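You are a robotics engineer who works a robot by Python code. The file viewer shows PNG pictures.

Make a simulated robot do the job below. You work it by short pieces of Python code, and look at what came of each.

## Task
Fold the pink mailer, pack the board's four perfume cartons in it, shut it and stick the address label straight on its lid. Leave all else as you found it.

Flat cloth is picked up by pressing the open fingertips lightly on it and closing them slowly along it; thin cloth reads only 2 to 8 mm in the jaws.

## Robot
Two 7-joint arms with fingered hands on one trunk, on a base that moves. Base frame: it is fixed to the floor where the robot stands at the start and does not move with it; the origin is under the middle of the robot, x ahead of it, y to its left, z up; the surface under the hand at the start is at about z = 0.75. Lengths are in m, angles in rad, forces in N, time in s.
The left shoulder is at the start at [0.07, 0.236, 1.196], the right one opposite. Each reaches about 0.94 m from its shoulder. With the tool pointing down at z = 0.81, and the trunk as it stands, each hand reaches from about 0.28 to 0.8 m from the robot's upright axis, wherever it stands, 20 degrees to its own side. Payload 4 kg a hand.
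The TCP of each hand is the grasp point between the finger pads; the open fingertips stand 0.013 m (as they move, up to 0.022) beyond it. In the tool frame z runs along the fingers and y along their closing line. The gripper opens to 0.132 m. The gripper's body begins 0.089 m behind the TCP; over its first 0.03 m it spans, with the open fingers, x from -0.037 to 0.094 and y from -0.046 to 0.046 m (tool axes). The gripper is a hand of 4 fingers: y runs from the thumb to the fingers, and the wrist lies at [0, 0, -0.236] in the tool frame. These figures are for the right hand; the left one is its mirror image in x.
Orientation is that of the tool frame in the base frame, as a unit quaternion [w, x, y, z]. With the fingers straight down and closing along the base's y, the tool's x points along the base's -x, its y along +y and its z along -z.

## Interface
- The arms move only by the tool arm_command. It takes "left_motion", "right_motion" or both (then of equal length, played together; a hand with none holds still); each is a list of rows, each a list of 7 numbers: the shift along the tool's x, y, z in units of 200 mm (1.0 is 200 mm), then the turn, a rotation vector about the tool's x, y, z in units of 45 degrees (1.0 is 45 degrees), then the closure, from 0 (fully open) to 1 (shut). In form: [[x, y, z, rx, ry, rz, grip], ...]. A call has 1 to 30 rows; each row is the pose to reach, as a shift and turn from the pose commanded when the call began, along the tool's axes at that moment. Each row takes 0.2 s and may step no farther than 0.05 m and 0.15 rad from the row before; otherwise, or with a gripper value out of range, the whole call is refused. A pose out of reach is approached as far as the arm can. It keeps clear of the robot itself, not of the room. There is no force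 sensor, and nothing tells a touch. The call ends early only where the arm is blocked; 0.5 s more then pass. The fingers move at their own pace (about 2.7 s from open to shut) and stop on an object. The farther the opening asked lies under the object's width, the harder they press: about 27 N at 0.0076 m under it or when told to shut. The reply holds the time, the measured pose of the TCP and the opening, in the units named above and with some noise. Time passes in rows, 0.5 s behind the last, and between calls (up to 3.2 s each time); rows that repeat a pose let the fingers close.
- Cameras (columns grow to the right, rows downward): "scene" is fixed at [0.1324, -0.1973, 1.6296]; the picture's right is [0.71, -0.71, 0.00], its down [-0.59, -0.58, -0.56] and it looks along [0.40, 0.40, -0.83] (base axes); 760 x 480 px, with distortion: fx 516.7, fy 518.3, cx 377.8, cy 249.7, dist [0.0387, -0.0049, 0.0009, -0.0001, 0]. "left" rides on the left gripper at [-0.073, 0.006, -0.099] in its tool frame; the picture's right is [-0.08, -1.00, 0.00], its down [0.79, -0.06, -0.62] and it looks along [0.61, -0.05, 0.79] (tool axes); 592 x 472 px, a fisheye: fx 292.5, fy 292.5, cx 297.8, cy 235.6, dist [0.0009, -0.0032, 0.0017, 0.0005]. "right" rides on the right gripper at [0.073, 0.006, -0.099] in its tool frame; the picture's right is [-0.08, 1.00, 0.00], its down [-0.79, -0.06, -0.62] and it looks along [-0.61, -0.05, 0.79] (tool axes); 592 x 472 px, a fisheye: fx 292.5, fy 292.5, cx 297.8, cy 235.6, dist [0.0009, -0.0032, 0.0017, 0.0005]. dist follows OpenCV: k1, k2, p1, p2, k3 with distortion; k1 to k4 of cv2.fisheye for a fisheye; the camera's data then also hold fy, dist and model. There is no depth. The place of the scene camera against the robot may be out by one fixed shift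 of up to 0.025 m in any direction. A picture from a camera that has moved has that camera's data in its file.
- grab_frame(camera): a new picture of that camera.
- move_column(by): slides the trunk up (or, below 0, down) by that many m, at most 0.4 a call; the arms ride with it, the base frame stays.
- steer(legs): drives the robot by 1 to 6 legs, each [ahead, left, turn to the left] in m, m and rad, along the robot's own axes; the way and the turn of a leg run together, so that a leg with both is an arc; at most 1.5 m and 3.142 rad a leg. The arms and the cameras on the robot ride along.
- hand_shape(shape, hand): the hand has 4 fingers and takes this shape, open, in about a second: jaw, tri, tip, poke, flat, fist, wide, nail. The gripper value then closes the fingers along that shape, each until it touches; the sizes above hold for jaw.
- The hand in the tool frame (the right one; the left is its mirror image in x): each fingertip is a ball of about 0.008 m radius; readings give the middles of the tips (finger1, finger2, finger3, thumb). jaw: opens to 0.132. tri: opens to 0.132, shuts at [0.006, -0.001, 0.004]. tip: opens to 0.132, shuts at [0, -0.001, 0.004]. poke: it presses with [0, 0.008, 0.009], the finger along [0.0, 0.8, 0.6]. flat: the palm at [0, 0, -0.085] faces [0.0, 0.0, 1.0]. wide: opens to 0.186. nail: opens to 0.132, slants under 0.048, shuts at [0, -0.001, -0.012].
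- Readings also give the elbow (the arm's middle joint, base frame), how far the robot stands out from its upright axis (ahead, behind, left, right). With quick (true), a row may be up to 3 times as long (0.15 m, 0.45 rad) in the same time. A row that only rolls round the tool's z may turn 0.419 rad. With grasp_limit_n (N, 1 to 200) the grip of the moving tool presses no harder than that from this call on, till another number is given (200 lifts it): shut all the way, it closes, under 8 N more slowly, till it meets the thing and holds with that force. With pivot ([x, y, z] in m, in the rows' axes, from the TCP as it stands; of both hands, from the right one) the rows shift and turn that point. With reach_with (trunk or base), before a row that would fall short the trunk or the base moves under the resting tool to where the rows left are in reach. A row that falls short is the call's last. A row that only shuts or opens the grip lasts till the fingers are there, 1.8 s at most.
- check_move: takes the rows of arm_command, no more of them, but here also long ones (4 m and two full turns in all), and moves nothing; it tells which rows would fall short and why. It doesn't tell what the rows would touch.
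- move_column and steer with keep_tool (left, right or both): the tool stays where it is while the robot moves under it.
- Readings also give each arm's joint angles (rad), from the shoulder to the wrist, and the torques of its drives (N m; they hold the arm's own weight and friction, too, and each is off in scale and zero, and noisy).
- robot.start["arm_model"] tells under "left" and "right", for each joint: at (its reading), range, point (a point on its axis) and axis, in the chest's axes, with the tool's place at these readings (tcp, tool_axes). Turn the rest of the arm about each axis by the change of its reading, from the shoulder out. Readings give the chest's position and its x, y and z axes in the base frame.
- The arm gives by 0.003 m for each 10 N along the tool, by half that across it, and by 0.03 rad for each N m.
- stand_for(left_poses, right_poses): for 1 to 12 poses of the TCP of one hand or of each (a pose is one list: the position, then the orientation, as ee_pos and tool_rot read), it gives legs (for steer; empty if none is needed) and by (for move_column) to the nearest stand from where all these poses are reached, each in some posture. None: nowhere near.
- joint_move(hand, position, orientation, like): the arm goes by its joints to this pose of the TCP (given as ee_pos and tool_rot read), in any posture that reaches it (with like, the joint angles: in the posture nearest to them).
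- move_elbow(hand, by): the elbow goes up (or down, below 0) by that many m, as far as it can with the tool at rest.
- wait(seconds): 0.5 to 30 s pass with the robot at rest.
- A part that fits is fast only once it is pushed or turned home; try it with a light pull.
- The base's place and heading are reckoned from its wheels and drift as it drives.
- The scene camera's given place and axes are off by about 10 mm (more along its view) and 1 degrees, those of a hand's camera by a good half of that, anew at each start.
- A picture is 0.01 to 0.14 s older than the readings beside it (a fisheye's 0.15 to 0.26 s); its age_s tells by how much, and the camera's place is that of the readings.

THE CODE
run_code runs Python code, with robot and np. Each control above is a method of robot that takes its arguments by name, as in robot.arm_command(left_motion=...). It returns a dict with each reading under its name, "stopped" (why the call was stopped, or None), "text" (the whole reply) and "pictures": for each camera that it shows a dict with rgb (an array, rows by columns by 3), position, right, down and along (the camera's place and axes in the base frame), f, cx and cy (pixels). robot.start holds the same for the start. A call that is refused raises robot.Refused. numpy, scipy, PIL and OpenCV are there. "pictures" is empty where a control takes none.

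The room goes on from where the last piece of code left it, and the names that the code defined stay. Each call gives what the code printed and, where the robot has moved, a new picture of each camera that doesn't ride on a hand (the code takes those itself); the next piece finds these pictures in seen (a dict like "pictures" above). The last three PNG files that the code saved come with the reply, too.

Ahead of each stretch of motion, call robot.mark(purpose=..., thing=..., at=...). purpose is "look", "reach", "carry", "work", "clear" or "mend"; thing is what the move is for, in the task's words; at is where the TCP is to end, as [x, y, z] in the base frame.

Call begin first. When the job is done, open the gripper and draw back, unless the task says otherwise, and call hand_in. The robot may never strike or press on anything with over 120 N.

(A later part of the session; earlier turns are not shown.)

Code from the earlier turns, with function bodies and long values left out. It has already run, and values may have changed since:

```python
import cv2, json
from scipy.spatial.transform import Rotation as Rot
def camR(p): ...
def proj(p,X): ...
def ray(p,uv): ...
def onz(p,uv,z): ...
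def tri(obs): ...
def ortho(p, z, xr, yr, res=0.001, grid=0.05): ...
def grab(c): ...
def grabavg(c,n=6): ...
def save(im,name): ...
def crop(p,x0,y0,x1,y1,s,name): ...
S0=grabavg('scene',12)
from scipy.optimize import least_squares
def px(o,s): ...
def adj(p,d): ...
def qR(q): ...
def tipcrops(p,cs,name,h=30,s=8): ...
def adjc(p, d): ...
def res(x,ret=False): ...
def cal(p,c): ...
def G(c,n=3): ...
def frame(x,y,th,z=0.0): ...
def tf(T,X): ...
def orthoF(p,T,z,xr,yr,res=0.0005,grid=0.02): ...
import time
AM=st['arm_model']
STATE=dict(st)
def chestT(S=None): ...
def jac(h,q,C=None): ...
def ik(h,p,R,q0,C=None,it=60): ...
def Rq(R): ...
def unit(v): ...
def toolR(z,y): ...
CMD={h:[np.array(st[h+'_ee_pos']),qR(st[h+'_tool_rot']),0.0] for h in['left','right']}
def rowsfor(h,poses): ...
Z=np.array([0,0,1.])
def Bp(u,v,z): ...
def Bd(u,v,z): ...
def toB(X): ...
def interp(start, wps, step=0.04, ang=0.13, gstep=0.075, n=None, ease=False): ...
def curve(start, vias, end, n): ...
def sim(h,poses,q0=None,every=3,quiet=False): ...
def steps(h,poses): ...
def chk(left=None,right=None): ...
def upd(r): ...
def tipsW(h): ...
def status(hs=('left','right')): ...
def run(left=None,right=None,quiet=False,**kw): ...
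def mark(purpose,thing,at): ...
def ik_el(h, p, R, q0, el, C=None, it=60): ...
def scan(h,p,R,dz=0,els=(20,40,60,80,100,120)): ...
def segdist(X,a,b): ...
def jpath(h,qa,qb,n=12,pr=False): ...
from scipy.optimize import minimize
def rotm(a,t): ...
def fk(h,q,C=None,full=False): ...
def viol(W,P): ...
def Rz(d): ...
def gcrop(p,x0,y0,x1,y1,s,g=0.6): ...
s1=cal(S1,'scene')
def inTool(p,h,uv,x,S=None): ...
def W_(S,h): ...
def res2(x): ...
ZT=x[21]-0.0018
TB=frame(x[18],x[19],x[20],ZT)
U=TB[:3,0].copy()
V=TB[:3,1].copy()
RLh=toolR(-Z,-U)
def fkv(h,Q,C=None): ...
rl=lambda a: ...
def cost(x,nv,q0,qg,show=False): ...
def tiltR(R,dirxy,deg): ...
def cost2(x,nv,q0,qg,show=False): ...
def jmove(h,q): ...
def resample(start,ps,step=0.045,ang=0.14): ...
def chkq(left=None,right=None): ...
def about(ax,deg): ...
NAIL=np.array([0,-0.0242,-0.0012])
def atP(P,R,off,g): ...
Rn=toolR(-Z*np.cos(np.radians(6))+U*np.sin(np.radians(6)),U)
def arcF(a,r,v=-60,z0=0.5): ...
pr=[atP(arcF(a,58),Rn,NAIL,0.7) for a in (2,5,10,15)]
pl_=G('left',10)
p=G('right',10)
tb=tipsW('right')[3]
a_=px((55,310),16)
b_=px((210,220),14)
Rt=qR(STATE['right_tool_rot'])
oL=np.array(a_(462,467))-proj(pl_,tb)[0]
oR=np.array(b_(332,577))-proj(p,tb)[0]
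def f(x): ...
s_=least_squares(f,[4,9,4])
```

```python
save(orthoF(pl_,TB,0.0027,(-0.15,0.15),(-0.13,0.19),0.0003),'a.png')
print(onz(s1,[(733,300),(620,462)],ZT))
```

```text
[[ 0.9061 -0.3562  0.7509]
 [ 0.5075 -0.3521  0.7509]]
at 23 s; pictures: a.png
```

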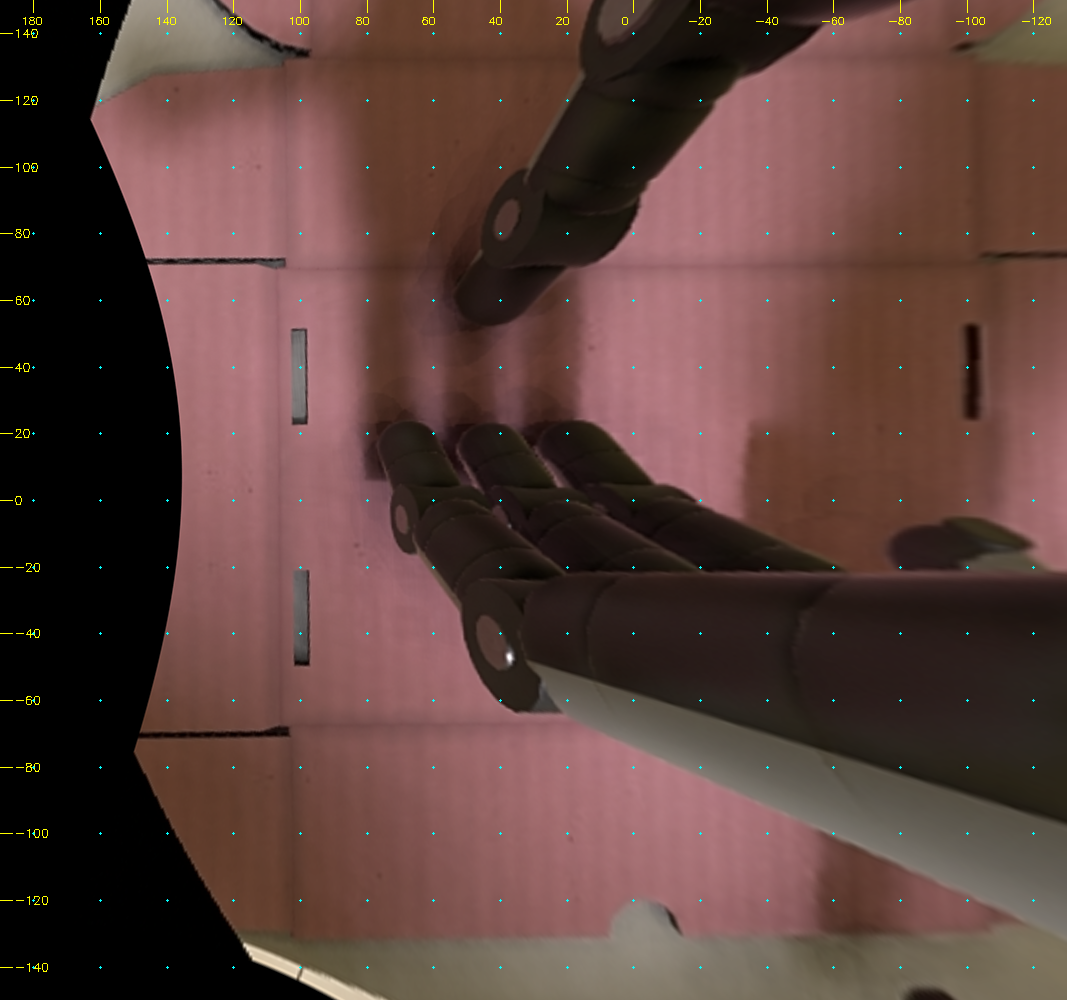

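```python
NAIL=np.array([0,-0.0252,-0.0022])
Rn=toolR(-Z*np.cos(np.radians(3))+U*np.sin(np.radians(3)),U)
pl=interp(CMD['left'],[(Bp(36,50,10),RLh,0.8,3)])
pr=interp(CMD['right'],[atP(Bp(-138,-35,6),Rn,NAIL,0.7)+(3,),atP(Bp(-137,-32,-3),Rn,NAIL,0.7)+(3,),atP(Bp(-122,-32,-3),Rn,NAIL,0.7)+(6,)])
print(chkq(pl,pr))
mark('mend','front wall of the pink mailer',pr[-1][0])
run(pl,pr); print(STATE['right_fingertips'])
p=G('right'); save(gcrop(p,130,150,490,400,3),'a.png')
pl_=G('left'); save(gcrop(pl_,20,250,130,360,8),'b.png')
```

```text
every row is in reach
["left joints allow a turn about the tool's z of: [3.491, -2.793]", "right joints allow a turn about the tool's z of: [0.349, -5.76]"]
t 26.4
left B [36.8 48.2 15.7] dev [ 0.8 -1.8  5.7] rot dev [-0.2 -0.1  0.1] w 0.0275 g 0.8
   tips [[16.0, 70.4, 10.9], [15.6, 48.5, 10.9], [15.5, 25.1, 10.4], [60.1, 48.4, 12.1]]
   q [1.632, 0.112, -2.037, 1.543, -1.112, 0.068, 0.257] tau [13.88, -0.78, 3.34, -1.05, 0.18, 0.0, -0.08]
right B [-100.2  -33.7   -1.1] dev [-3.5 -1.7  2.7] rot dev [0.3 0.1 0.2] w 0.0427 g 0.7
   tips [[-0.0, -10.2, 14.0], [-75.1, -33.4, 11.3], [0.6, -56.3, 13.4], [-134.1, -34.1, 9.0]]
   q [1.58, 0.531, -2.056, 2.07, -1.112, -0.26, 2.658] tau [18.63, -0.37, 8.94, -1.22, 1.16, -1.22, -0.04]
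[[0.0232, 0.1009, -0.01], [0.0003, 0.0257, -0.0112], [-0.0229, 0.1013, -0.0096], [-0.0002, -0.0333, -0.0118]]
at 26 s; pictures: scene, a.png, b.png
```

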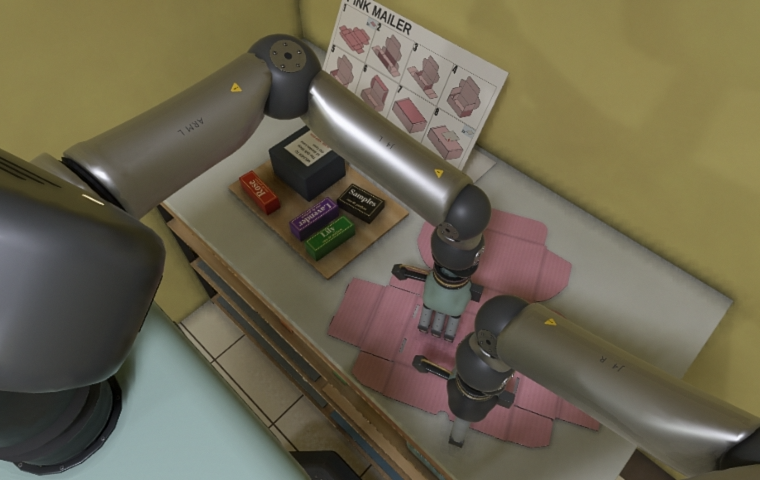

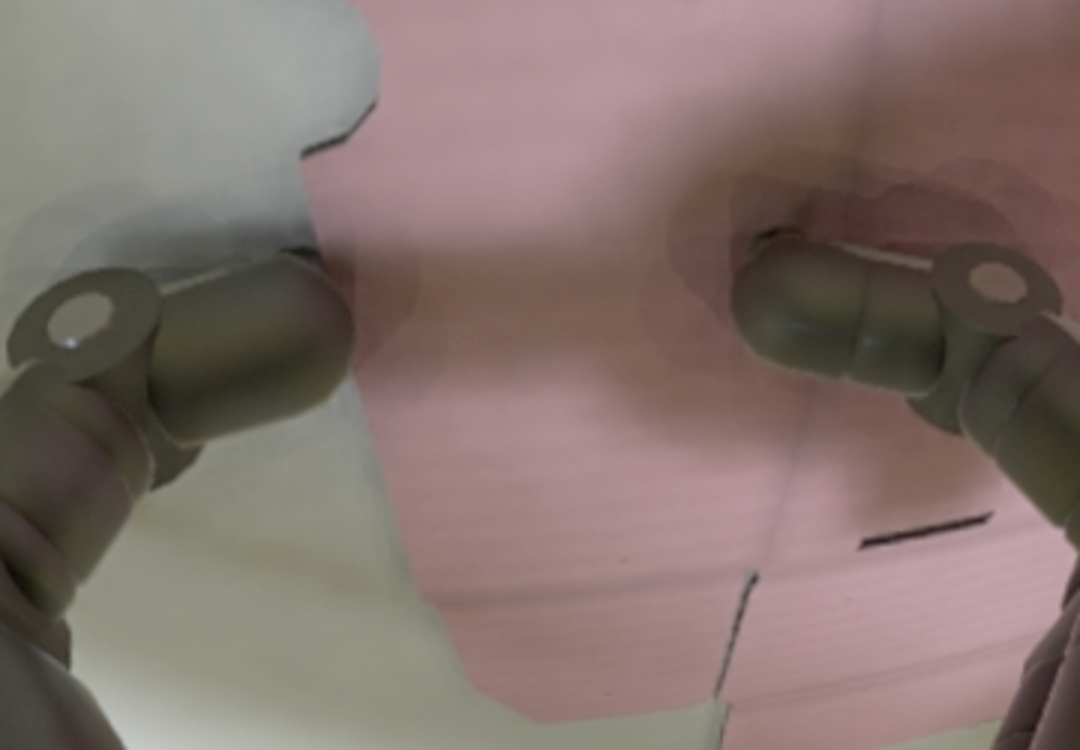

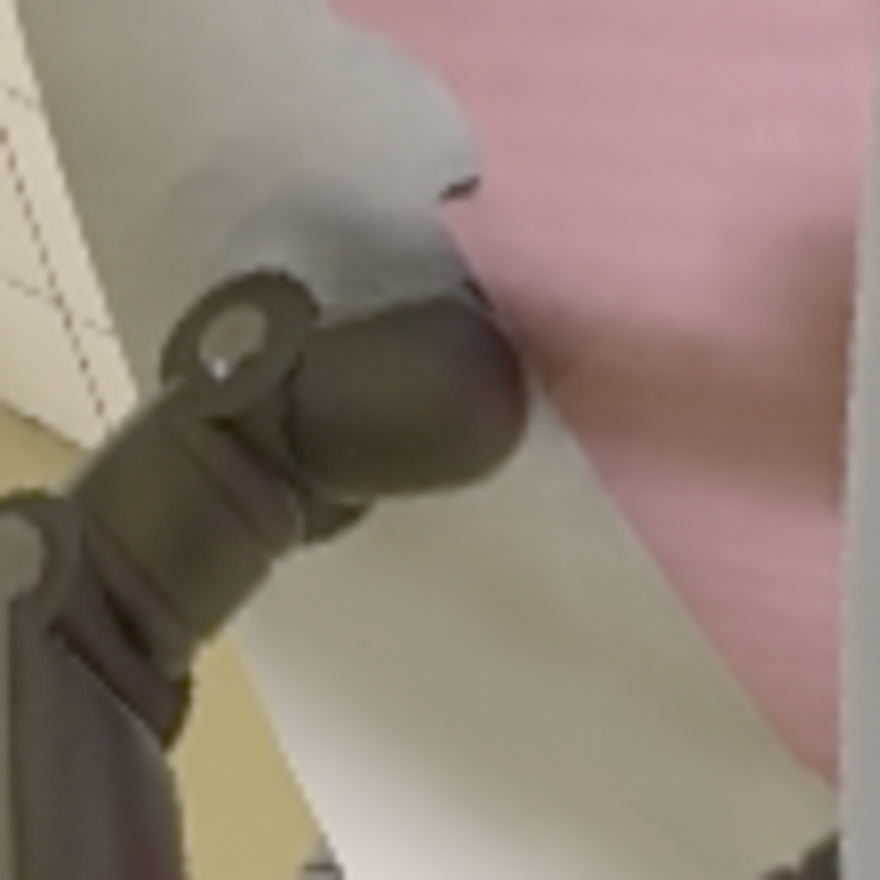

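```python
pr=[atP(arcF(a,54,-32),Rn,NAIL,0.7) for a in (-1,1.5,4,7,11,15)]
mark('work','front wall of the pink mailer',pr[-1][0])
run(None,pr); print(STATE['right_fingertips'])
p=G('right'); save(gcrop(p,130,150,490,400,3),'a.png')
pl_=G('left'); save(gcrop(pl_,20,250,130,360,8),'b.png')
```

```text
["right joints allow a turn about the tool's z of: [0.349, -5.76]"]
t 27.9
right B [-96.7 -33.1  13.9] dev [-0.8 -1.1  0.3] rot dev [ 0.2 -0.   0.2] w 0.0376 g 0.7
   tips [[-3.2, -10.5, 25.3], [-69.5, -32.9, 26.5], [-1.9, -56.1, 25.0], [-126.1, -33.1, 25.9]]
   q [1.609, 0.538, -2.033, 2.093, -1.14, -0.234, 2.681] tau [19.01, 1.04, 8.23, 0.57, 0.15, 0.02, 0.0]
[[0.0223, 0.0941, -0.0064], [0.0002, 0.0278, -0.0112], [-0.0233, 0.0952, -0.0062], [0.0001, -0.0287, -0.0136]]
at 28 s; pictures: scene, a.png, b.png
```

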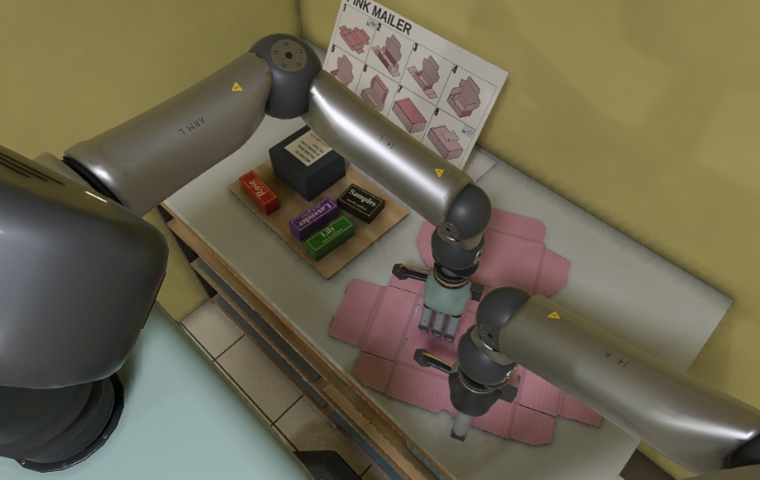

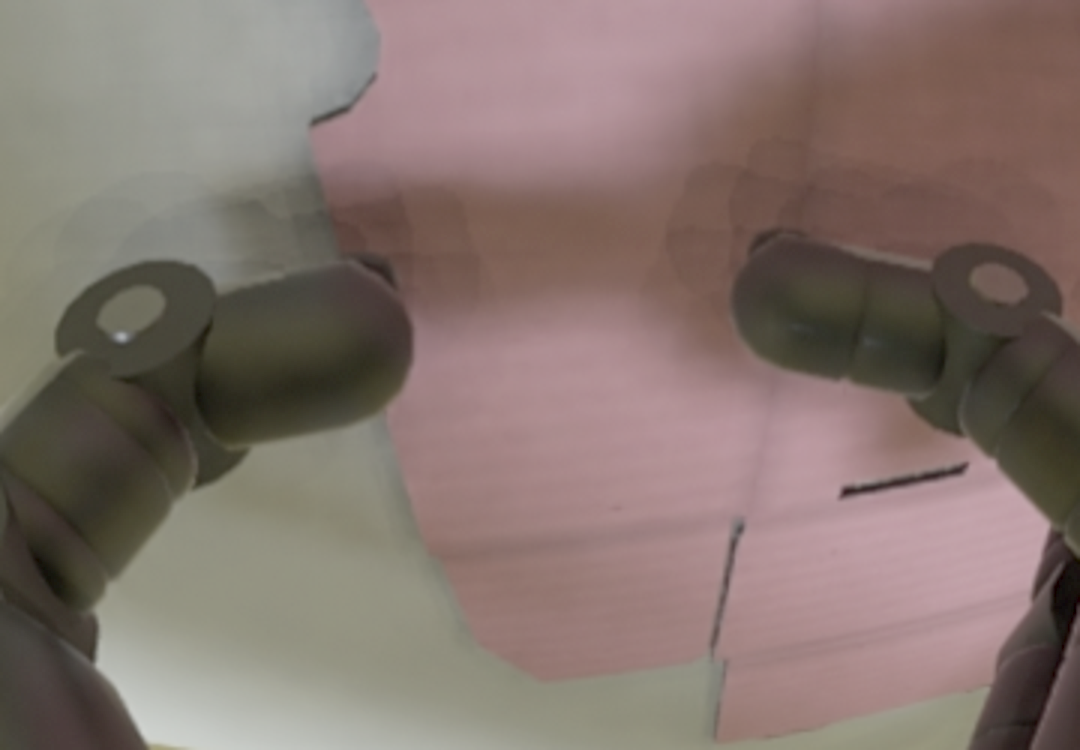

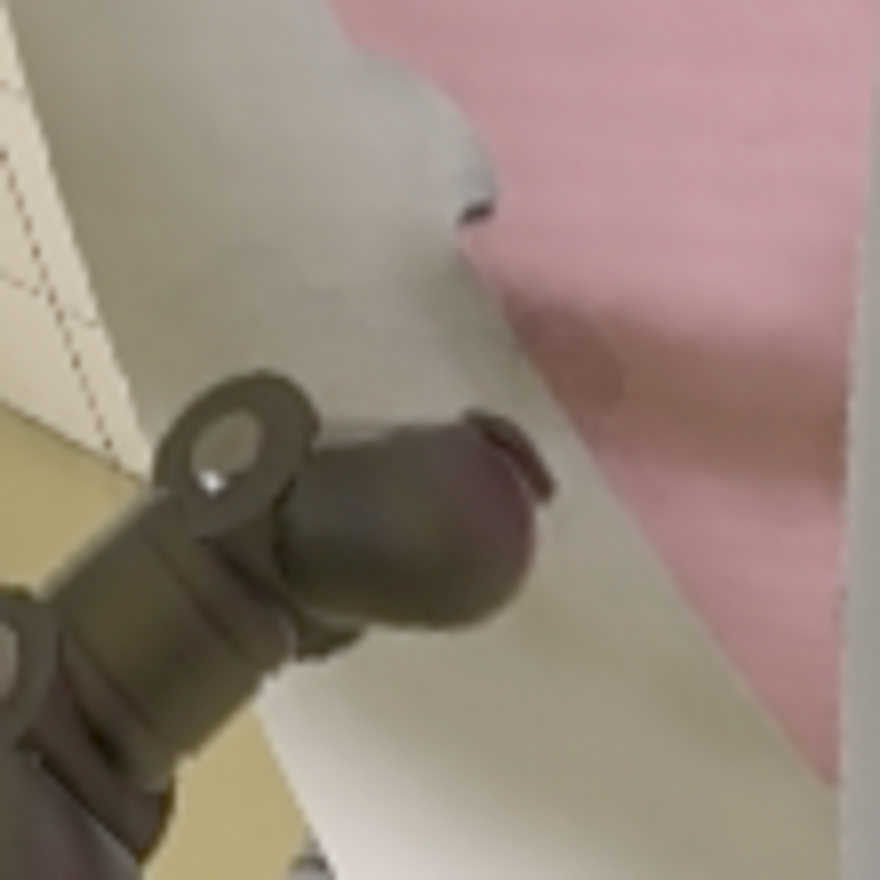

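```python
def hookR(yaw,tilt):
    d=np.array([np.cos(np.radians(yaw)),np.sin(np.radians(yaw)),0]); t=np.radians(tilt)
    return toolR(-Z*np.cos(t)+d*np.sin(t),d*np.cos(t)+Z*np.sin(t))
THN=np.array([0,-0.033,-0.012])
def scan2(h,p,R,dz=0,els=(30,50,70,90),q0=None):
    C=chestT(); C[2,3]+=dz; q=STATE[h+'_joint angles'] if q0 is None else q0
    for el in els:
        q,e,P=ik_el(h,p,R,q,el,C); print('  ',el,np.round(q,2),round(e,3),'el',np.round(P[3],2),'wr',np.round(P[5],2))
for dz in(0,0.12):
  for yaw in(-20,10,35):
    print('dz',dz,'yaw',yaw); R_=hookR(yaw,28); scan2('right',np.array([0.29,-0.205,0.74])-R_@THN,R_,dz,(50,80))
  print('holder'); scan2('left',np.array([0.486,-0.127,0.762]),toolR(-Z,[-0.94,0.34,0]),dz,(45,70))
  print('wing'); R_=hookR(80,28); scan2('right',np.array([0.60,-0.37,0.74])-R_@THN,R_,dz,(50,80))
  print('side'); R_=hookR(70,28); scan2('right',np.array([0.36,-0.38,0.74])-R_@THN,R_,dz,(50,80))
```

```text
dz 0 yaw -20
   50 [ 1.51  0.79 -2.57  2.46 -0.53 -1.28  3.  ] 0.048 el [ 0.32 -0.47  1.15] wr [ 0.21 -0.22  0.94]
   80 [ 1.2   0.75 -2.57  2.46  1.16 -1.62  1.38] 0.001 el [ 0.31 -0.46  1.08] wr [ 0.22 -0.18  0.95]
dz 0 yaw 10
   50 [ 1.6   0.71 -2.57  2.5  -0.57 -1.16  2.68] 0.005 el [ 0.35 -0.45  1.18] wr [ 0.22 -0.21  0.96]
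   80 [ 1.15  1.1  -2.08  2.5  -0.49 -1.17  2.11] 0.0 el [ 0.23 -0.54  1.11] wr [ 0.22 -0.22  0.95]
dz 0 yaw 35
   50 [ 1.59  1.   -2.57  2.48 -0.21 -0.88  1.7 ] 0.013 el [ 0.27 -0.52  1.17] wr [ 0.24 -0.24  0.96]
   80 [ 0.92  1.28 -1.84  2.48 -0.35 -0.86  1.43] 0.0 el [ 0.17 -0.56  1.11] wr [ 0.23 -0.25  0.95]
holder
   45 [ 1.66 -0.29 -2.16  1.24 -1.01  0.27 -0.34] 0.0 el [0.4  0.11 1.21] wr [ 0.49 -0.13  1.  ]
   70 [ 1.42 -0.2  -1.77  1.12 -1.35 -0.06 -0.59] 0.0 el [0.4  0.13 1.14] wr [ 0.49 -0.13  1.  ]
wing
   50 [ 1.56  0.84 -2.2   1.2  -0.64  0.6   0.74] 0.0 el [ 0.32 -0.48  1.18] wr [ 0.59 -0.44  0.95]
   80 [ 1.11  0.83 -1.26  1.   -1.24  0.23  0.27] 0.0 el [ 0.3  -0.47  1.09] wr [ 0.59 -0.44  0.95]
side
   50 [ 1.92  1.47 -2.57  2.02 -0.63  0.11  0.78] 0.009 el [ 0.13 -0.58  1.19] wr [ 0.34 -0.45  0.95]
   80 [ 1.98  1.63 -2.57  2.07 -0.71  0.08  0.7 ] 0.015 el [ 0.08 -0.59  1.17] wr [ 0.32 -0.46  0.96]
dz 0.12 yaw -20
   50 [ 1.26  0.58 -2.57  2.12 -0.38 -1.25  3.  ] 0.024 el [ 0.35 -0.41  1.2 ] wr [ 0.21 -0.2   0.95]
   80 [ 0.98  0.74 -2.11  2.11 -0.77 -1.32  3.  ] 0.003 el [ 0.29 -0.45  1.15] wr [ 0.22 -0.18  0.95]
dz 0.12 yaw 10
   50 [ 1.23  0.71 -2.57  2.15  0.1  -1.1   2.01] 0.013 el [ 0.32 -0.45  1.2 ] wr [ 0.22 -0.21  0.96]
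   80 [ 0.87  0.97 -2.2   2.15  0.34 -1.03  1.45] 0.0 el [ 0.22 -0.51  1.16] wr [ 0.22 -0.22  0.95]
dz 0.12 yaw 35
   50 [ 1.21  0.87 -2.57  2.13  0.27 -0.78  1.37] 0.005 el [ 0.28 -0.49  1.21] wr [ 0.23 -0.24  0.95]
   80 [ 0.62  1.11 -1.82  2.14  0.06 -0.74  1.08] 0.0 el [ 0.17 -0.54  1.16] wr [ 0.23 -0.25  0.95]
holder
   45 [ 1.36 -0.37 -2.27  0.91 -0.95  0.2  -0.5 ] 0.0 el [0.37 0.09 1.23] wr [ 0.49 -0.13  1.  ]
   70 [ 1.16 -0.3  -1.82  0.77 -1.2  -0.18 -0.84] 0.0 el [0.36 0.1  1.18] wr [ 0.49 -0.13  1.  ]
wing
   50 [ 1.14  0.64 -1.83  0.71 -0.78  0.59  0.4 ] 0.0 el [ 0.34 -0.42  1.18] wr [ 0.59 -0.44  0.95]
   80 [ 0.86  0.42  0.07  0.18 -1.18 -0.81 -0.77] 0.0 el [ 0.33 -0.38  1.13] wr [ 0.59 -0.44  0.95]
side
   50 [ 1.1   1.3  -2.06  1.76 -0.34  0.11  0.68] 0.0 el [ 0.17 -0.57  1.25] wr [ 0.33 -0.45  0.95]
   80 [-0.1   1.15 -0.46  1.71 -0.85 -0.04  0.38] 0.0 el [ 0.08 -0.55  1.16] wr [ 0.33 -0.45  0.95]
at 28 s; pictures: none, as the robot has not moved
```

```python
def stanceC(x,y,hd,dz):
    C=chestT().copy(); T=frame(x,y,np.radians(hd),dz); return T@C
def margin(h,p,R,C,els=(35,55,75,95,120)):
    rg=np.array(AM[h]['range']); best=(-9,None,None)
    for el in els:
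        for j7 in (0.0,):
            q0=np.array([1.5,0.5,-1.8,1.7,-0.8,0,0.]); 
            W=fk(h,q0,C); a=Rot.from_matrix(W[:3,:3].T@R).as_rotvec()[2]; q0[6]=np.clip(a*(1 if h=='right' else -1),-2.8,2.8)
            q,e,P=ik_el(h,p,R,q0,el,C,40)
            m=np.min(np.minimum(q-rg[:,0],rg[:,1]-q)) if e<0.002 else -e
            if m>best[0]: best=(m,el,q)
    return best
TC=frame(0.435,-0.162,np.radians(-20),ZT)
def KP(u,v,z,yaw,tilt,T=TC):
    R_=T[:3,:3]@hookR(yaw,tilt); return tf(T,np.array([u,v,z])/1000)-R_@THN,R_
K={'F0':('right',*KP(-120,-90,-12,10,28)),'F1':('right',*KP(-28,-90,50,10,28)),'W0':('right',*KP(225,-140,-12,70,28)),'W1':('right',*KP(100,-140,150,90,40)),
'Bk':('right',*KP(60,-90,45,120,50)),'S0':('right',*KP(0,-230,-12,90,28)),'S1':('right',*KP(0,-110,120,90,28)),
'H':('left',tf(TC,[0.03,0.045,0.012]),TC[:3,:3]@toolR(-Z,[-1,0,0])),'Hc':('left',tf(TC,[-0.02,0.03,0.012]),TC[:3,:3]@toolR(-Z,[0,-1,0])),
'LS':('left',*KP(0,230,12,-90,28)),'lab':('left',np.array([0.63,0.44,0.85]),toolR([0,-1,-0.3],[0,0,1]))}
t0=time.time()
for stn in((0,0,0,0),(0,0,0,0.05),(0,0,-20,0),(-0.02,-0.03,-14,0)):
    C=stanceC(*stn); print(stn,{k:(round(float(m),2),el) for k,(m,el,q) in ((k,margin(h,p,R,C)) for k,(h,p,R) in K.items())},round(time.time()-t0))
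```

```text
(0, 0, 0, 0) {'F0': (0.03, 120), 'F1': (-0.02, 95), 'W0': (0.64, 75), 'W1': (0.43, 75), 'Bk': (0.47, 75), 'S0': (0.48, 75), 'S1': (0.2, 75), 'H': (0.15, 55), 'Hc': (0.17, 55), 'LS': (0.49, 75), 'lab': (-0.04, 55)} 6
(0, 0, 0, 0.05) {'F0': (0.06, 95), 'F1': (0.0, 75), 'W0': (0.69, 75), 'W1': (0.6, 75), 'Bk': (0.45, 75), 'S0': (0.6, 75), 'S1': (0.27, 75), 'H': (0.14, 75), 'Hc': (0.16, 75), 'LS': (0.54, 75), 'lab': (-0.06, 55)} 12
(0, 0, -20, 0) {'F0': (-0.01, 95), 'F1': (0.01, 75), 'W0': (0.5, 75), 'W1': (0.61, 75), 'Bk': (0.38, 55), 'S0': (0.58, 75), 'S1': (0.48, 75), 'H': (0.4, 55), 'Hc': (0.43, 55), 'LS': (0.56, 75), 'lab': (-0.02, 55)} 17
(-0.02, -0.03, -14, 0) {'F0': (-0.02, 95), 'F1': (-0.01, 95), 'W0': (0.57, 75), 'W1': (0.66, 75), 'Bk': (0.43, 75), 'S0': (0.62, 75), 'S1': (0.43, 75), 'H': (0.39, 55), 'Hc': (0.42, 55), 'LS': (0.5, 75), 'lab': (-0.05, 55)} 22
at 28 s; pictures: none, as the robot has not moved
```

```python
ZT=0.7519
def H4(R=np.eye(3),t=(0,0,0)):
    T=np.eye(4); T[:3,:3]=R; T[:3,3]=t; return T
def Rx_(d): return about([1,0,0],d)
def Ry_(d): return about([0,1,0],d)
ANG0=dict(F=0,B=0,lid=0,flap=0,wL=0,wR=0,eFL=0,eFR=0,eBL=0,eBR=0,sL=0,sR=0,rL=0,rR=0,iL=0,iR=0)
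def panels(a):
    a={**ANG0,**a}; P={}
    zb=1.7
    P['base']=(H4(t=(0,0,zb)),[(-69,-108.5),(69,-108.5),(69,108.5),(-69,108.5)])
    # child frames: x = away from hinge, y = along hinge, z = inner face
    def child(T,org,yaw,ang): return T@H4(Rz(yaw),(*org,0))@H4(Ry_(-ang))
    Tb=P['base'][0]
    TF=child(Tb,(-69,0),180,a['F']); P['F']=(TF,[(0,-105),(63.5,-105),(63.5,-11),(56,-8),(52.5,0),(56,8),(63.5,11),(63.5,105),(0,105)])
    TK=child(Tb,(69,0),0,a['B']); P['B']=(TK,[(0,-105),(62,-105),(62,105),(0,105)])
    ear=lambda s:[(0,3*s),(65,3*s),(65,45*s),(40,59.5*s),(0,61*s)]
    P['eFR']=(child(TF,(0,105),90,a['eFR']),ear(-1)); P['eFL']=(child(TF,(0,-105),-90,a['eFL']),ear(1))
    P['eBL']=(child(TK,(0,105),90,a['eBL']),ear(-1)); P['eBR']=(child(TK,(0,-105),-90,a['eBR']),ear(1))
    TL=child(TK,(62,0),0,a['lid']); P['lid']=(TL,[(0,-97),(135,-97),(135,97),(0,97)])
    wing=lambda s:[(0,2*s),(10,5*s),(24,15*s),(41,35*s),(53.5,60*s),(53.5,109.5*s),(0,128*s)]
    P['wL']=(child(TL,(0,97),90,a['wL']),wing(-1)); P['wR']=(child(TL,(0,-97),-90,a['wR']),wing(1))
    P['flap']=(child(TL,(135,0),0,a['flap']),[(0,-92),(43,-92),(53,-88),(57,-78),(57,78),(53,88),(43,92),(0,92)])
    for s,n in((1,'L'),(-1,'R')):
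        TS=child(Tb,(0,108.5*s),90*s,a['s'+n]); P['s'+n]=(TS,[(0,-70.5),(63,-70.5),(63,70.5),(0,70.5)])
        TR=child(TS,(63,0),0,a['r'+n]); P['r'+n]=(TR,[(0,-66.5),(6.2,-66.5),(6.2,66.5),(0,66.5)])
        TI=child(TR,(6.2,0),0,a['i'+n]); P['i'+n]=(TI,[(0,-66.5),(61,-63),(61,63),(0,66.5)])
    return P
def mpt(T,a,name,xy,z=0): return tf(T,tf(panels(a)[name][0],[xy[0],xy[1],z])/1000)
def overlay(p,T,a,box=None,s=2,only=None,g=0.8,extra=None):
    h,w=p['rgb'].shape[:2]; box=box or (0,0,w,h); im=np.ascontiguousarray(gcrop(p,*box,s,g))
    def dl(X,col):
        pts=np.vstack([np.linspace(X[i],X[i+1],12) for i in range(len(X)-1)])
        c=(pts-p['position'])@p['along']; uv=(proj(p,pts)+0.5-box[:2])*s-0.5
        for i in range(len(uv)-1):
            if (c[i]>0.0 or p['model']=='fisheye') and np.linalg.norm(uv[i]-uv[i+1])<300: cv2.line(im,tuple(int(round(v*8)) for v in uv[i]),tuple(int(round(v*8)) for v in uv[i+1]),col,1,cv2.LINE_AA,3)
    for n,(Tp,poly) in panels(a).items():
        if only and n not in only: continue
        X=tf(T,tf(Tp,np.c_[np.array(poly+[poly[0]],float),np.zeros(len(poly)+1)])/1000); dl(X,(0,255,255))
    for su in(1,-1):
        for sv in(1,-1): dl(tf(T,np.array([[22.5*su,99.5*sv,1.7],[50.5*su,99.5*sv,1.7],[50.5*su,104.5*sv,1.7],[22.5*su,104.5*sv,1.7],[22.5*su,99.5*sv,1.7]])/1000),(255,255,0))
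    for X in extra or []: dl(np.array(X),(0,255,0))
    return im
from scipy.ndimage import map_coordinates,gaussian_filter
def pinkness(p):
    f=p['rgb'].astype(float)+1; return gaussian_filter((f[...,0]-f[...,1])/(f[...,0]+f[...,1]),0.8)
def outline(a,names=None):
    # free edges of panels, with outward normals (panel frame)
    out=[]
    for n,(Tp,poly) in panels(a).items():
        if n=='base' or (names and n not in names): continue
        poly=np.array(poly,float); c=poly.mean(0)
        for i in range(len(poly)-1):
            p0,p1=poly[i],poly[i+1]; L=np.linalg.norm(p1-p0); nr=np.array([p1[1]-p0[1],p0[0]-p1[0]])/L
            if nr@((p0+p1)/2-c)<0: nr=-nr
            for t in np.arange(2,L-1,4)/L:
                q=p0+(p1-p0)*t; out.append([tf(Tp,[*(q-nr*1.5),0]),tf(Tp,[*(q+nr*1.5),0])])
    return np.array(out)/1000
def fitflat(ps,x0,a={},names=None):
    O=outline(a,names); PK=[pinkness(p) for p in ps]
    def sc(x):
        T=frame(x[0]/1000,x[1]/1000,np.radians(x[2]/3),ZT); s=0
        for p,K_ in zip(ps,PK):
            ui=proj(p,tf(T,O[:,0])); uo=proj(p,tf(T,O[:,1]))
            s+=np.clip(map_coordinates(K_,ui.T[::-1],order=1)-map_coordinates(K_,uo.T[::-1],order=1),-0.02,0.2).sum()
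        return -s
    c=np.array([x0[0]*1000,x0[1]*1000,x0[2]*3])
    cand=sorted([(sc(c+d),tuple(c+d)) for d in [np.array([i,j,k]) for i in range(-12,13,3) for j in range(-12,13,3) for k in range(-18,19,3)]])
    so=minimize(sc,cand[0][1],method='Nelder-Mead',options={'initial_simplex':np.array(cand[0][1])+np.vstack([np.zeros(3),np.eye(3)*1.5]),'xatol':.05,'fatol':1e-3})
    return np.array([so.x[0]/1000,so.x[1]/1000,so.x[2]/3]),so.fun
def setB(b):
    global TB,U,V,BOX
    BOX=np.array(b,float); TB=frame(b[0],b[1],np.radians(b[2]),ZT); U=TB[:3,0].copy(); V=TB[:3,1].copy()
print(fitflat([cal(S0,'scene')],(0.486,-0.057,22.5)))
ps=G('scene'); p=G('right'); pl_=G('left')
for q in (ps,p,pl_): print(fitflat([q],(0.486,-0.057,22.5)))
b,_=fitflat([ps,p,pl_],(0.486,-0.057,22.5)); setB(b); print(b)
save(overlay(ps,TB,{},(300,180,640,470),3),'a.png')
save(ortho(p,ZT,(0.25,0.45),(-0.4,0.0),0.0005,0.01),'b.png')
```

```text
(array([ 0.4842, -0.0573, 22.406 ]), np.float64(-22.817409044695857))
(array([ 0.4891, -0.0565, 24.0241]), np.float64(-19.23890334668799))
(array([ 0.4937, -0.0629, 24.2204]), np.float64(-11.52963815312037))
(array([ 0.4921, -0.0587, 24.5527]), np.float64(-16.34206594766372))
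[ 0.4908 -0.0577 24.2732]
at 28 s; pictures: a.png, b.png
```

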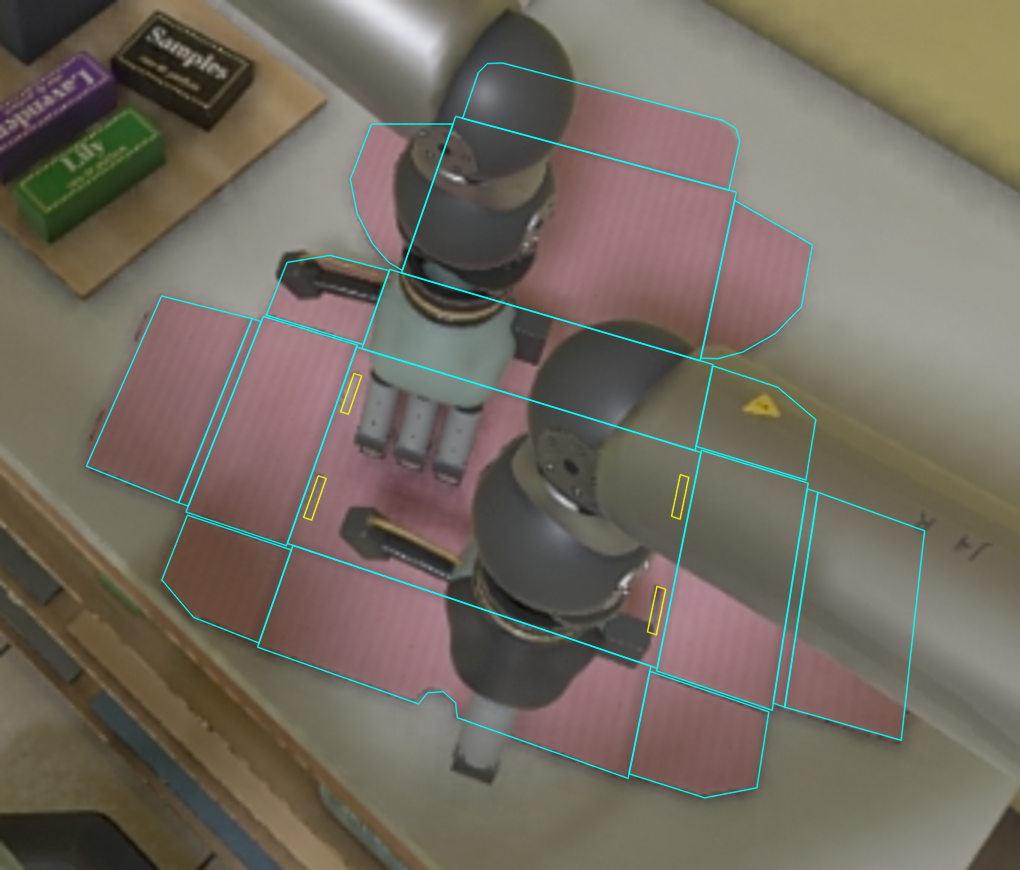

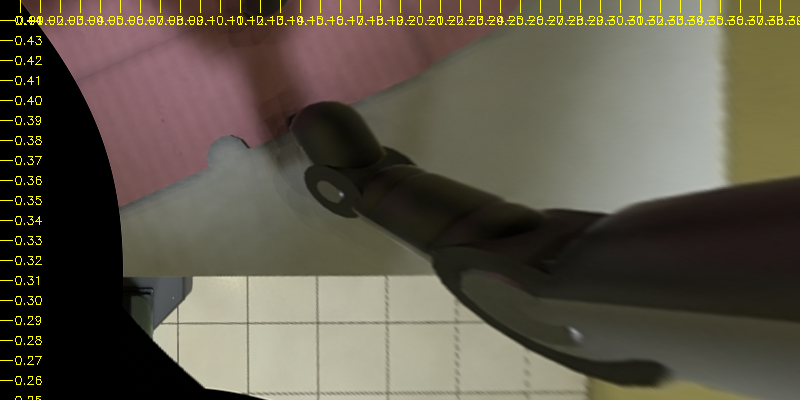

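```python
def carry(h,Tfrom,Tto,dz=0):
    D=Tto@np.linalg.inv(Tfrom); p,R,g=CMD[h]; return (tf(D,p)+[0,0,dz],D[:3,:3]@R,g)
T1=frame(0.410,-0.085,0,ZT)
def hook(T,u,v,z,yaw,tilt,g=0.66,off=None):
    R_=T[:3,:3]@hookR(yaw,tilt); return (tf(T,np.array([u,v,z])/1000)-R_@(THN if off is None else off),R_,g)
THN=np.array([0,-0.0312,-0.012])
def ballF(a,rho=51,d=10.5):
    a=np.radians(a); return -69-rho*np.cos(a)-d*np.sin(a),1.7+rho*np.sin(a)-d*np.cos(a)
pl=curve(CMD['left'],[],carry('left',TB,T1,0.001),14)
pr=curve(CMD['right'],[CMD['right'][0]+[-0.03,-0.02,0.04]],hook(T1,-155,-65,18,20,33),12)
full=pr+[hook(T1,-150,-62,-14,20,33),hook(T1,-120,-55,-14,20,33)]+[hook(T1,ballF(a)[0],-55,ballF(a)[1],20,33-a/10) for a in(30,60,90,130)]
print(steps('left',pl),steps('right',pr)); print(chkq(pl,full)); sim('right',full,every=2)
```

```text
(np.float64(0.005768268578660747), np.float64(0.03618917112222213)) (np.float64(0.014233912467910177), np.float64(0.05229417030751752))
right hand would fall short: row 8.. (row 8: joint 4, 5 at its end (1 is at the shoulder); short by 0.008 m and 0.035 rad; another posture of the arm reaches the last pose)
0 [ 1.55  0.57 -1.96  2.11 -1.2  -0.29  2.68] 0.0 elbow [ 0.38 -0.4   1.18]
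2 [ 1.53  0.63 -1.93  2.23 -1.22 -0.41  2.73] 0.0 elbow [ 0.37 -0.42  1.17]
4 [ 1.5   0.68 -1.94  2.36 -1.23 -0.57  2.8 ] 0.0 elbow [ 0.36 -0.43  1.17]
6 [ 1.47  0.69 -1.98  2.48 -1.24 -0.78  2.91] 0.0 elbow [ 0.35 -0.44  1.15]
8 [ 1.38  0.64 -2.03  2.51 -1.36 -1.03  3.  ] 0.0398 elbow [ 0.36 -0.42  1.13]
10 [ 0.2   0.95 -0.97  2.51 -1.11 -1.32  2.06] 0.0608 elbow [ 0.13 -0.5   0.98]
12 [ 1.3   0.52 -2.31  2.5  -1.12 -1.41  3.  ] 0.014 elbow [ 0.36 -0.39  1.09]
14 [ 1.23  0.62 -1.96  2.51 -1.47 -1.16  3.  ] 0.0371 elbow [ 0.35 -0.41  1.08]
16 [ 1.53  0.64 -2.    2.51 -1.26 -0.79  3.  ] 0.0024 elbow [ 0.36 -0.42  1.17]
17 [ 1.51  0.69 -1.92  2.36 -1.22 -0.63  2.82] 0.0 elbow [ 0.36 -0.44  1.17]
at 28 s; pictures: scene
```

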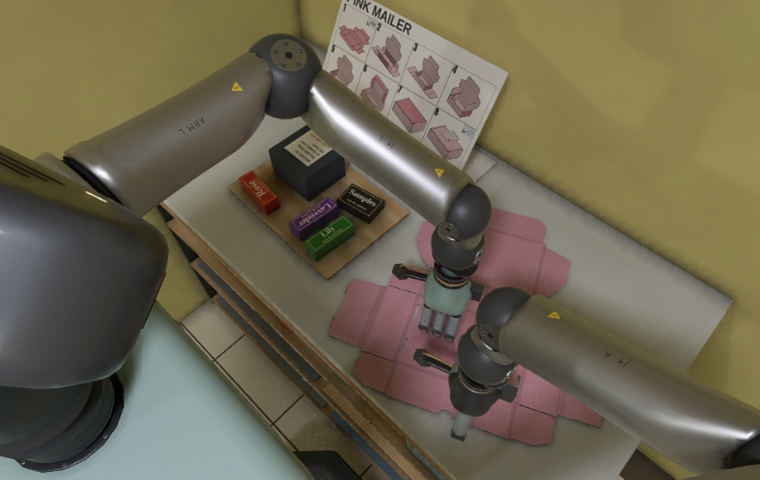

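```python
def sim(h,poses,q0=None,every=3,quiet=False,C=None):
    q=np.array(STATE[h+'_joint angles'] if q0 is None else q0); worst=0; rg=np.array(AM[h]['range']); mm=9
    for i,(p,R,g) in enumerate(poses):
        q,e,P=ik(h,p,R,q,C,it=20); worst=max(worst,e); mm=min(mm,np.min(np.minimum(q-rg[:,0],rg[:,1]-q)))
        if not quiet and (i%every==0 or i==len(poses)-1): print(i,np.round(q,2),round(e,4),'elbow',np.round(P[3],2))
    return q,worst,mm
for dz in(0.06,0.1,0.14):
  for yaw in(20,32):
    pr=curve(CMD['right'],[CMD['right'][0]+[-0.03,-0.02,0.04]],hook(T1,-150,-70,18,yaw,31),12)
    full=pr+[hook(T1,-146,-68,-14,yaw,31),hook(T1,-120,-60,-14,yaw,31)]+[hook(T1,ballF(a)[0],-60,ballF(a)[1],yaw,31-a/10) for a in(30,60,90,130)]
    C=stanceC(0,0,0,dz); print(dz,yaw,sim('right',full,quiet=True,C=C),sim('left',pl,quiet=True,C=C)[1:])
```

```text
0.06 20 (array([ 1.1096,  0.7572, -1.6376,  2.2147, -1.2627, -0.7685,  2.5445]), np.float64(2.4986092388686498e-08), np.float64(0.05163182143068812)) (np.float64(5.523507900199039e-16), np.float64(0.299907788152292))
0.06 32 (array([ 1.0111,  0.805 , -1.5199,  2.2133, -1.2278, -0.7344,  2.2262]), np.float64(3.493770160663566e-13), np.float64(0.07736071626457663)) (np.float64(5.523507900199039e-16), np.float64(0.299907788152292))
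0.1 20 (array([ 0.6727,  0.7509, -1.2269,  2.107 , -1.308 , -0.9224,  2.2503]), np.float64(8.541835338656254e-12), np.float64(0.15812500347764602)) (np.float64(6.302146545692779e-16), np.float64(0.29783866703585926))
0.1 32 (array([ 0.7297,  0.7981, -1.3023,  2.1153, -1.1801, -0.8336,  1.9879]), np.float64(3.4722624598373508e-15), np.float64(0.19334353239280322)) (np.float64(6.302146545692779e-16), np.float64(0.29783866703585926))
0.14 20 (array([ 0.3573,  0.6974, -0.9456,  2.0074, -1.1661, -1.0347,  1.8731]), np.float64(1.0267478698172606e-14), np.float64(0.29993572971267923)) (np.float64(6.832300412554901e-16), np.float64(0.3024240981086954))
0.14 32 (array([ 0.5439,  0.7805, -1.1882,  2.0177, -1.0337, -0.8886,  1.735 ]), np.float64(7.643810043762519e-16), np.float64(0.31546800583451606)) (np.float64(6.832300412554901e-16), np.float64(0.3024240981086954))
at 28 s; pictures: none, as the robot has not moved
```

```python
mark('reach','front wall of the pink mailer',pr[-1][0])
r=robot.move_column(by=0.10,keep_tool='both'); upd(r); print(r['stopped'],r['time'],STATE['chest position']); status()
print(robot.check_move(left_motion=[[0,0,0,0,0,0,0.8]],right_motion=[[0,0,0,0,0,0,0.7]])['text']); print(tipsW('left'),tipsW('right'))
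```

```text
None 29.9 [0.0043, -0.0011, 1.2952]
left B [35.7 49.9 15.2] dev [ 2.5 -1.2  6.2] rot dev [-0.2 -0.1  0.1] w 0.0267 g 0.8
   tips [[15.7, 72.7, 10.5], [14.5, 50.8, 10.5], [12.5, 27.6, 9.9], [59.2, 48.5, 11.8]]
   q [1.464, 0.038, -2.154, 1.354, -0.972, 0.007, 0.175] tau [12.57, -1.13, 1.86, 0.42, -0.09, 0.32, 0.01]
right B [-102.8  -27.7   12.7] dev [-1.6 -1.   0.1] rot dev [ 0.2 -0.   0. ] w 0.0378 g 0.7
   tips [[-8.5, -8.3, 24.1], [-75.6, -28.4, 25.4], [-8.8, -53.9, 23.8], [-131.8, -27.3, 23.8]]
   q [1.424, 0.475, -2.138, 1.888, -0.962, -0.356, 2.525] tau [18.08, 0.88, 7.27, 1.8, 0.13, -0.22, 0.02]
every row is in reach
left fingertips at the last pose, as now bent (base frame): [[0.472, 0.016, 0.756], [0.481, -0.005, 0.756], [0.489, -0.027, 0.756], [0.522, 0.012, 0.757]]
right fingertips at the last pose, as now bent (base frame): [[0.487, -0.068, 0.776], [0.434, -0.114, 0.777], [0.505, -0.11, 0.776], [0.381, -0.136, 0.776]]
[[ 0.4752  0.015   0.7624]
 [ 0.4831 -0.0054  0.7624]
 [ 0.4909 -0.0274  0.7618]
 [ 0.5248  0.0109  0.7637]] [[ 0.4865 -0.0688  0.776 ]
 [ 0.4335 -0.1146  0.7773]
 [ 0.505  -0.1105  0.7757]
 [ 0.3819 -0.1367  0.7757]]
at 30 s; pictures: scene
```

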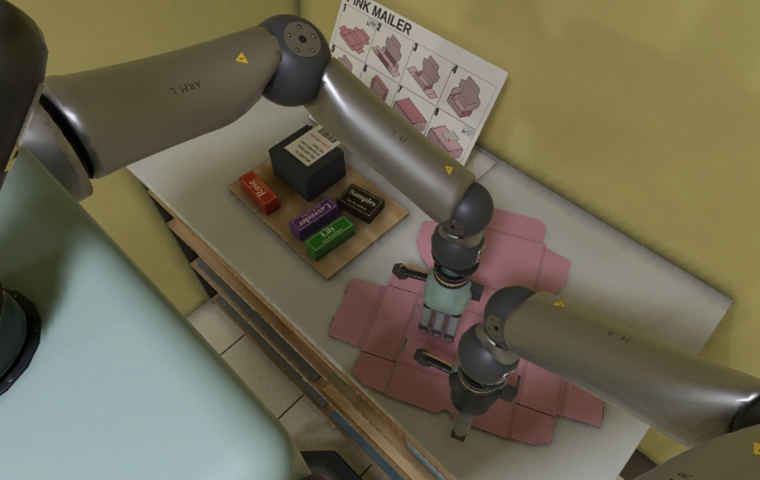

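```python
pl=curve(CMD['left'],[],carry('left',TB,T1,0.0015),14)
pr=curve(CMD['right'],[CMD['right'][0]+[-0.03,-0.02,0.04]],hook(T1,-152,-70,18,24,32),12)
full=pr+[hook(T1,-148,-68,-14,24,32),hook(T1,-120,-58,-14,24,32)]+[hook(T1,ballF(a)[0],-58,ballF(a)[1],24,32-a/10) for a in(30,60,90,130)]
t_=chkq(pl,full); print(t_)
if 'every row' in t_:
    mark('carry','pink mailer blank',pl[-1][0])
    run(pl,pr)
    ps=G('scene'); p=G('right'); pl_=G('left')
    for q in (ps,p,pl_): print(fitflat([q],(0.41,-0.085,0)))
    crop(p,0,0,592,472,1.6,'a.png')
```

```text
every row is in reach
["left joints allow a turn about the tool's z of: [3.142, -3.316]", "right joints allow a turn about the tool's z of: [2.269, -3.84]"]
t 33.9
left B [-31.4  40.3  16. ] dev [ 2.3 -0.9  5.5] rot dev [ 0.  -0.1 -0.2] w 0.0275 g 0.8
   tips [[-38.2, 69.3, 11.1], [-50.3, 50.0, 11.3], [-60.5, 29.5, 11.3], [-11.9, 29.9, 13.2]]
   q [1.492, -0.049, -2.201, 1.484, -0.941, -0.031, -0.054] tau [13.73, -2.51, 4.28, 0.19, 0.65, 0.27, -0.01]
right B [-220.3    6.    25.5] dev [-0.9 -0.8  1.1] rot dev [ 0.2  0.1 -0. ] w 0.0426 g 0.66
   tips [[-140.5, 28.8, 85.0], [-200.5, 5.0, 51.0], [-142.8, -17.9, 80.9], [-254.6, 6.5, 18.5]]
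   q [0.874, 0.867, -2.414, 2.313, 0.913, -1.042, 0.827] tau [10.36, 4.46, 3.14, 5.66, 0.63, 0.54, 0.0]
(array([ 0.4105, -0.0842,  1.7582]), np.float64(-3.4045429406707157))
(array([ 0.4045, -0.0842,  1.876 ]), np.float64(-3.792752588294745))
(array([ 0.3983, -0.0734,  4.9548]), np.float64(-3.349682458058571))
at 34 s; pictures: scene, a.png
```

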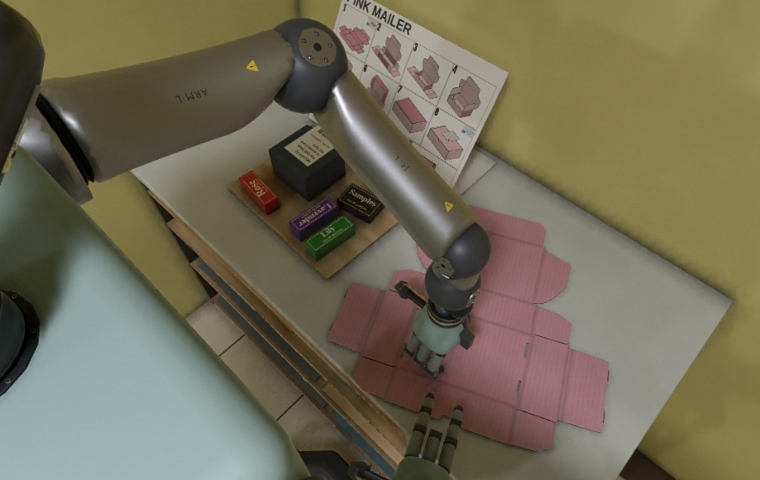

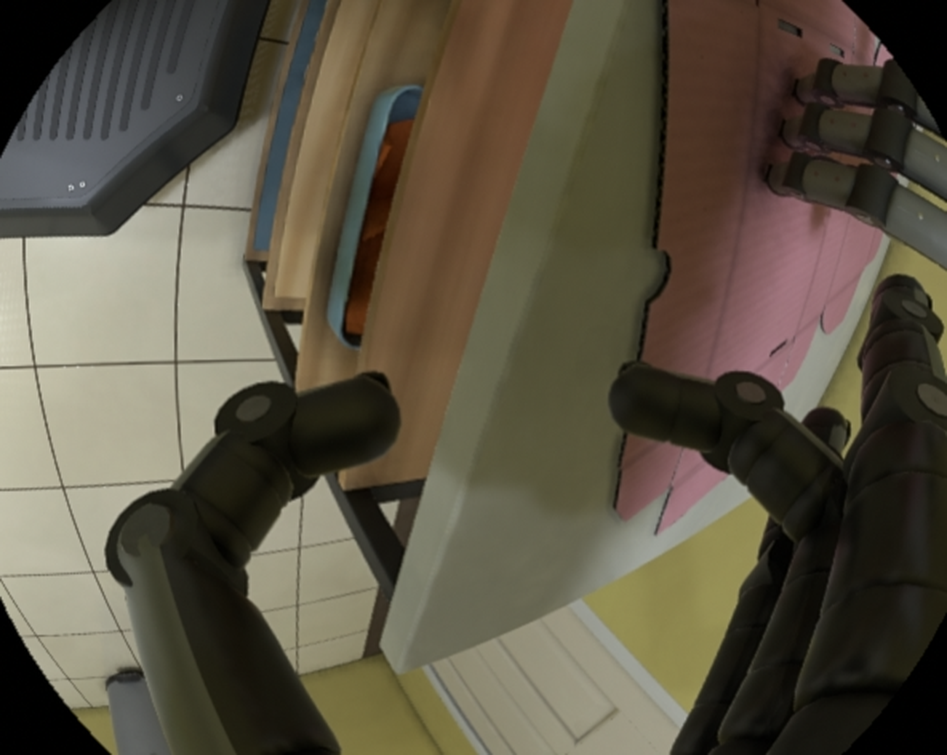

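```python
b,_=fitflat([ps,p,pl_],(0.488,-0.058,24)); print(b,_); setB(b)
RLh=toolR(-Z,-U); c=CMD['left']
pl=interp(c,[(c[0]+[0.004,0.002,0.014],None,0.72,1),(Bp(15,45,22),RLh,0.28,6),(Bp(15,45,10),RLh,0.28,3)])
mark('mend','pink mailer blank',pl[-1][0]); run(pl)
Tm=frame(*(b+(np.array([0.41,-0.085,0])-b)*0.3)[:2],np.radians(b[2]*0.7),ZT)
pl=interp(CMD['left'],[carry('left',TB,Tm)+(5,)])
mark('carry','pink mailer blank',pl[-1][0]); run(pl)
ps=G('scene'); p=G('right'); pl_=G('left')
print(fitflat([ps,pl_],(0.478,-0.062,21)),fitflat([ps,pl_],(0.465,-0.066,17)),Tm[:3,3],b[2]*0.7)
```

```text
[ 0.4825 -0.0646 24.6751] -45.27133706966767
["left joints allow a turn about the tool's z of: [3.491, -2.967]"]
t 36.4
left B [17.6 44.6 14.6] dev [ 2.6 -0.4  4.6] rot dev [-0.2  0.7  0.1] w 0.0924 g 0.28
   tips [[-37.8, 67.5, 9.5], [-37.3, 44.2, 8.8], [-35.2, 21.5, 8.7], [73.5, 44.8, 9.7]]
   q [1.438, 0.01, -2.131, 1.372, -0.99, -0.017, 0.251] tau [13.41, -2.62, 3.71, 1.29, 0.32, 0.29, -0.02]
["left joints allow a turn about the tool's z of: [3.491, -3.142]"]
t 37.9
left B [ 0.2 44.1 15.1] dev [ 1.8 -2.1  5.1] rot dev [-0.1  0.5  0.5] w 0.0944 g 0.28
   tips [[-52.7, 74.3, 10.7], [-54.9, 50.4, 10.3], [-58.0, 27.7, 10.3], [57.6, 37.2, 11.6]]
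   q [1.447, -0.003, -2.147, 1.417, -0.981, -0.035, 0.187] tau [14.31, -2.67, 2.89, 0.58, -0.27, 0.34, -0.21]
(array([ 0.4786, -0.063 , 23.729 ]), np.float64(-34.49858713426325)) (array([ 0.4777, -0.0631, 23.6591]), np.float64(-34.246492445773505)) [ 0.4608 -0.0707  0.7519] 17.272565879664683
at 38 s; pictures: scene
```

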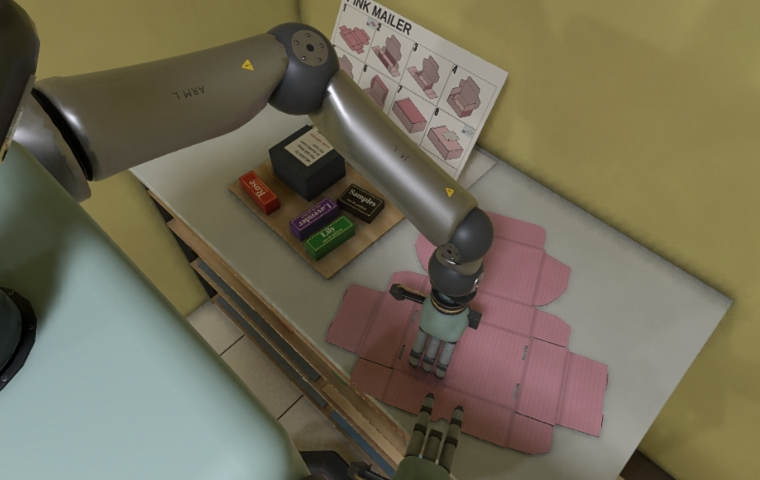

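```python
b,_=fitflat([ps,pl_,p],(0.478,-0.063,23.7)); print(b); setB(b)
F1=np.array([0.023,0.096,-0.0068])
pre=hook(TB,80,-205,25,40,-5,off=F1); dn=hook(TB,77,-205,5.5,40,-5,off=F1)
pr=curve(CMD['right'],[CMD['right'][0]+[0.04,-0.07,0.07],pre[0]+[-0.05,0,0.05]],pre,14); pr+=interp(pr[-1],[dn+(2,)])
def between(b0,b1,t):
    # rigid turn about the fixed pole
    T0=frame(b0[0],b0[1],np.radians(b0[2]),ZT); T1_=frame(b1[0],b1[1],np.radians(b1[2]),ZT); D=T1_@np.linalg.inv(T0)
    c=np.linalg.solve(np.eye(2)-D[:2,:2],D[:2,3]); R=Rz((b1[2]-b0[2])*t); return H4(R,np.r_[c,0]-R@np.r_[c,0])
b1=np.array([0.410,-0.085,0.0])
pull=[(tf(between(b,b1,t),dn[0]-U*0.005),between(b,b1,t)[:3,:3]@dn[1],0.66) for t in np.linspace(0.08,1,12)]
print(steps('right',pr)); print(chkq(None,pr+pull)); print(pull[-1][0])
```

```text
[ 0.4767 -0.0644 23.7642]
(np.float64(0.03982709197247119), np.float64(0.08021053856545199))
every row is in reach
[ 0.4231 -0.3695  0.759 ]
at 38 s; pictures: scene
```

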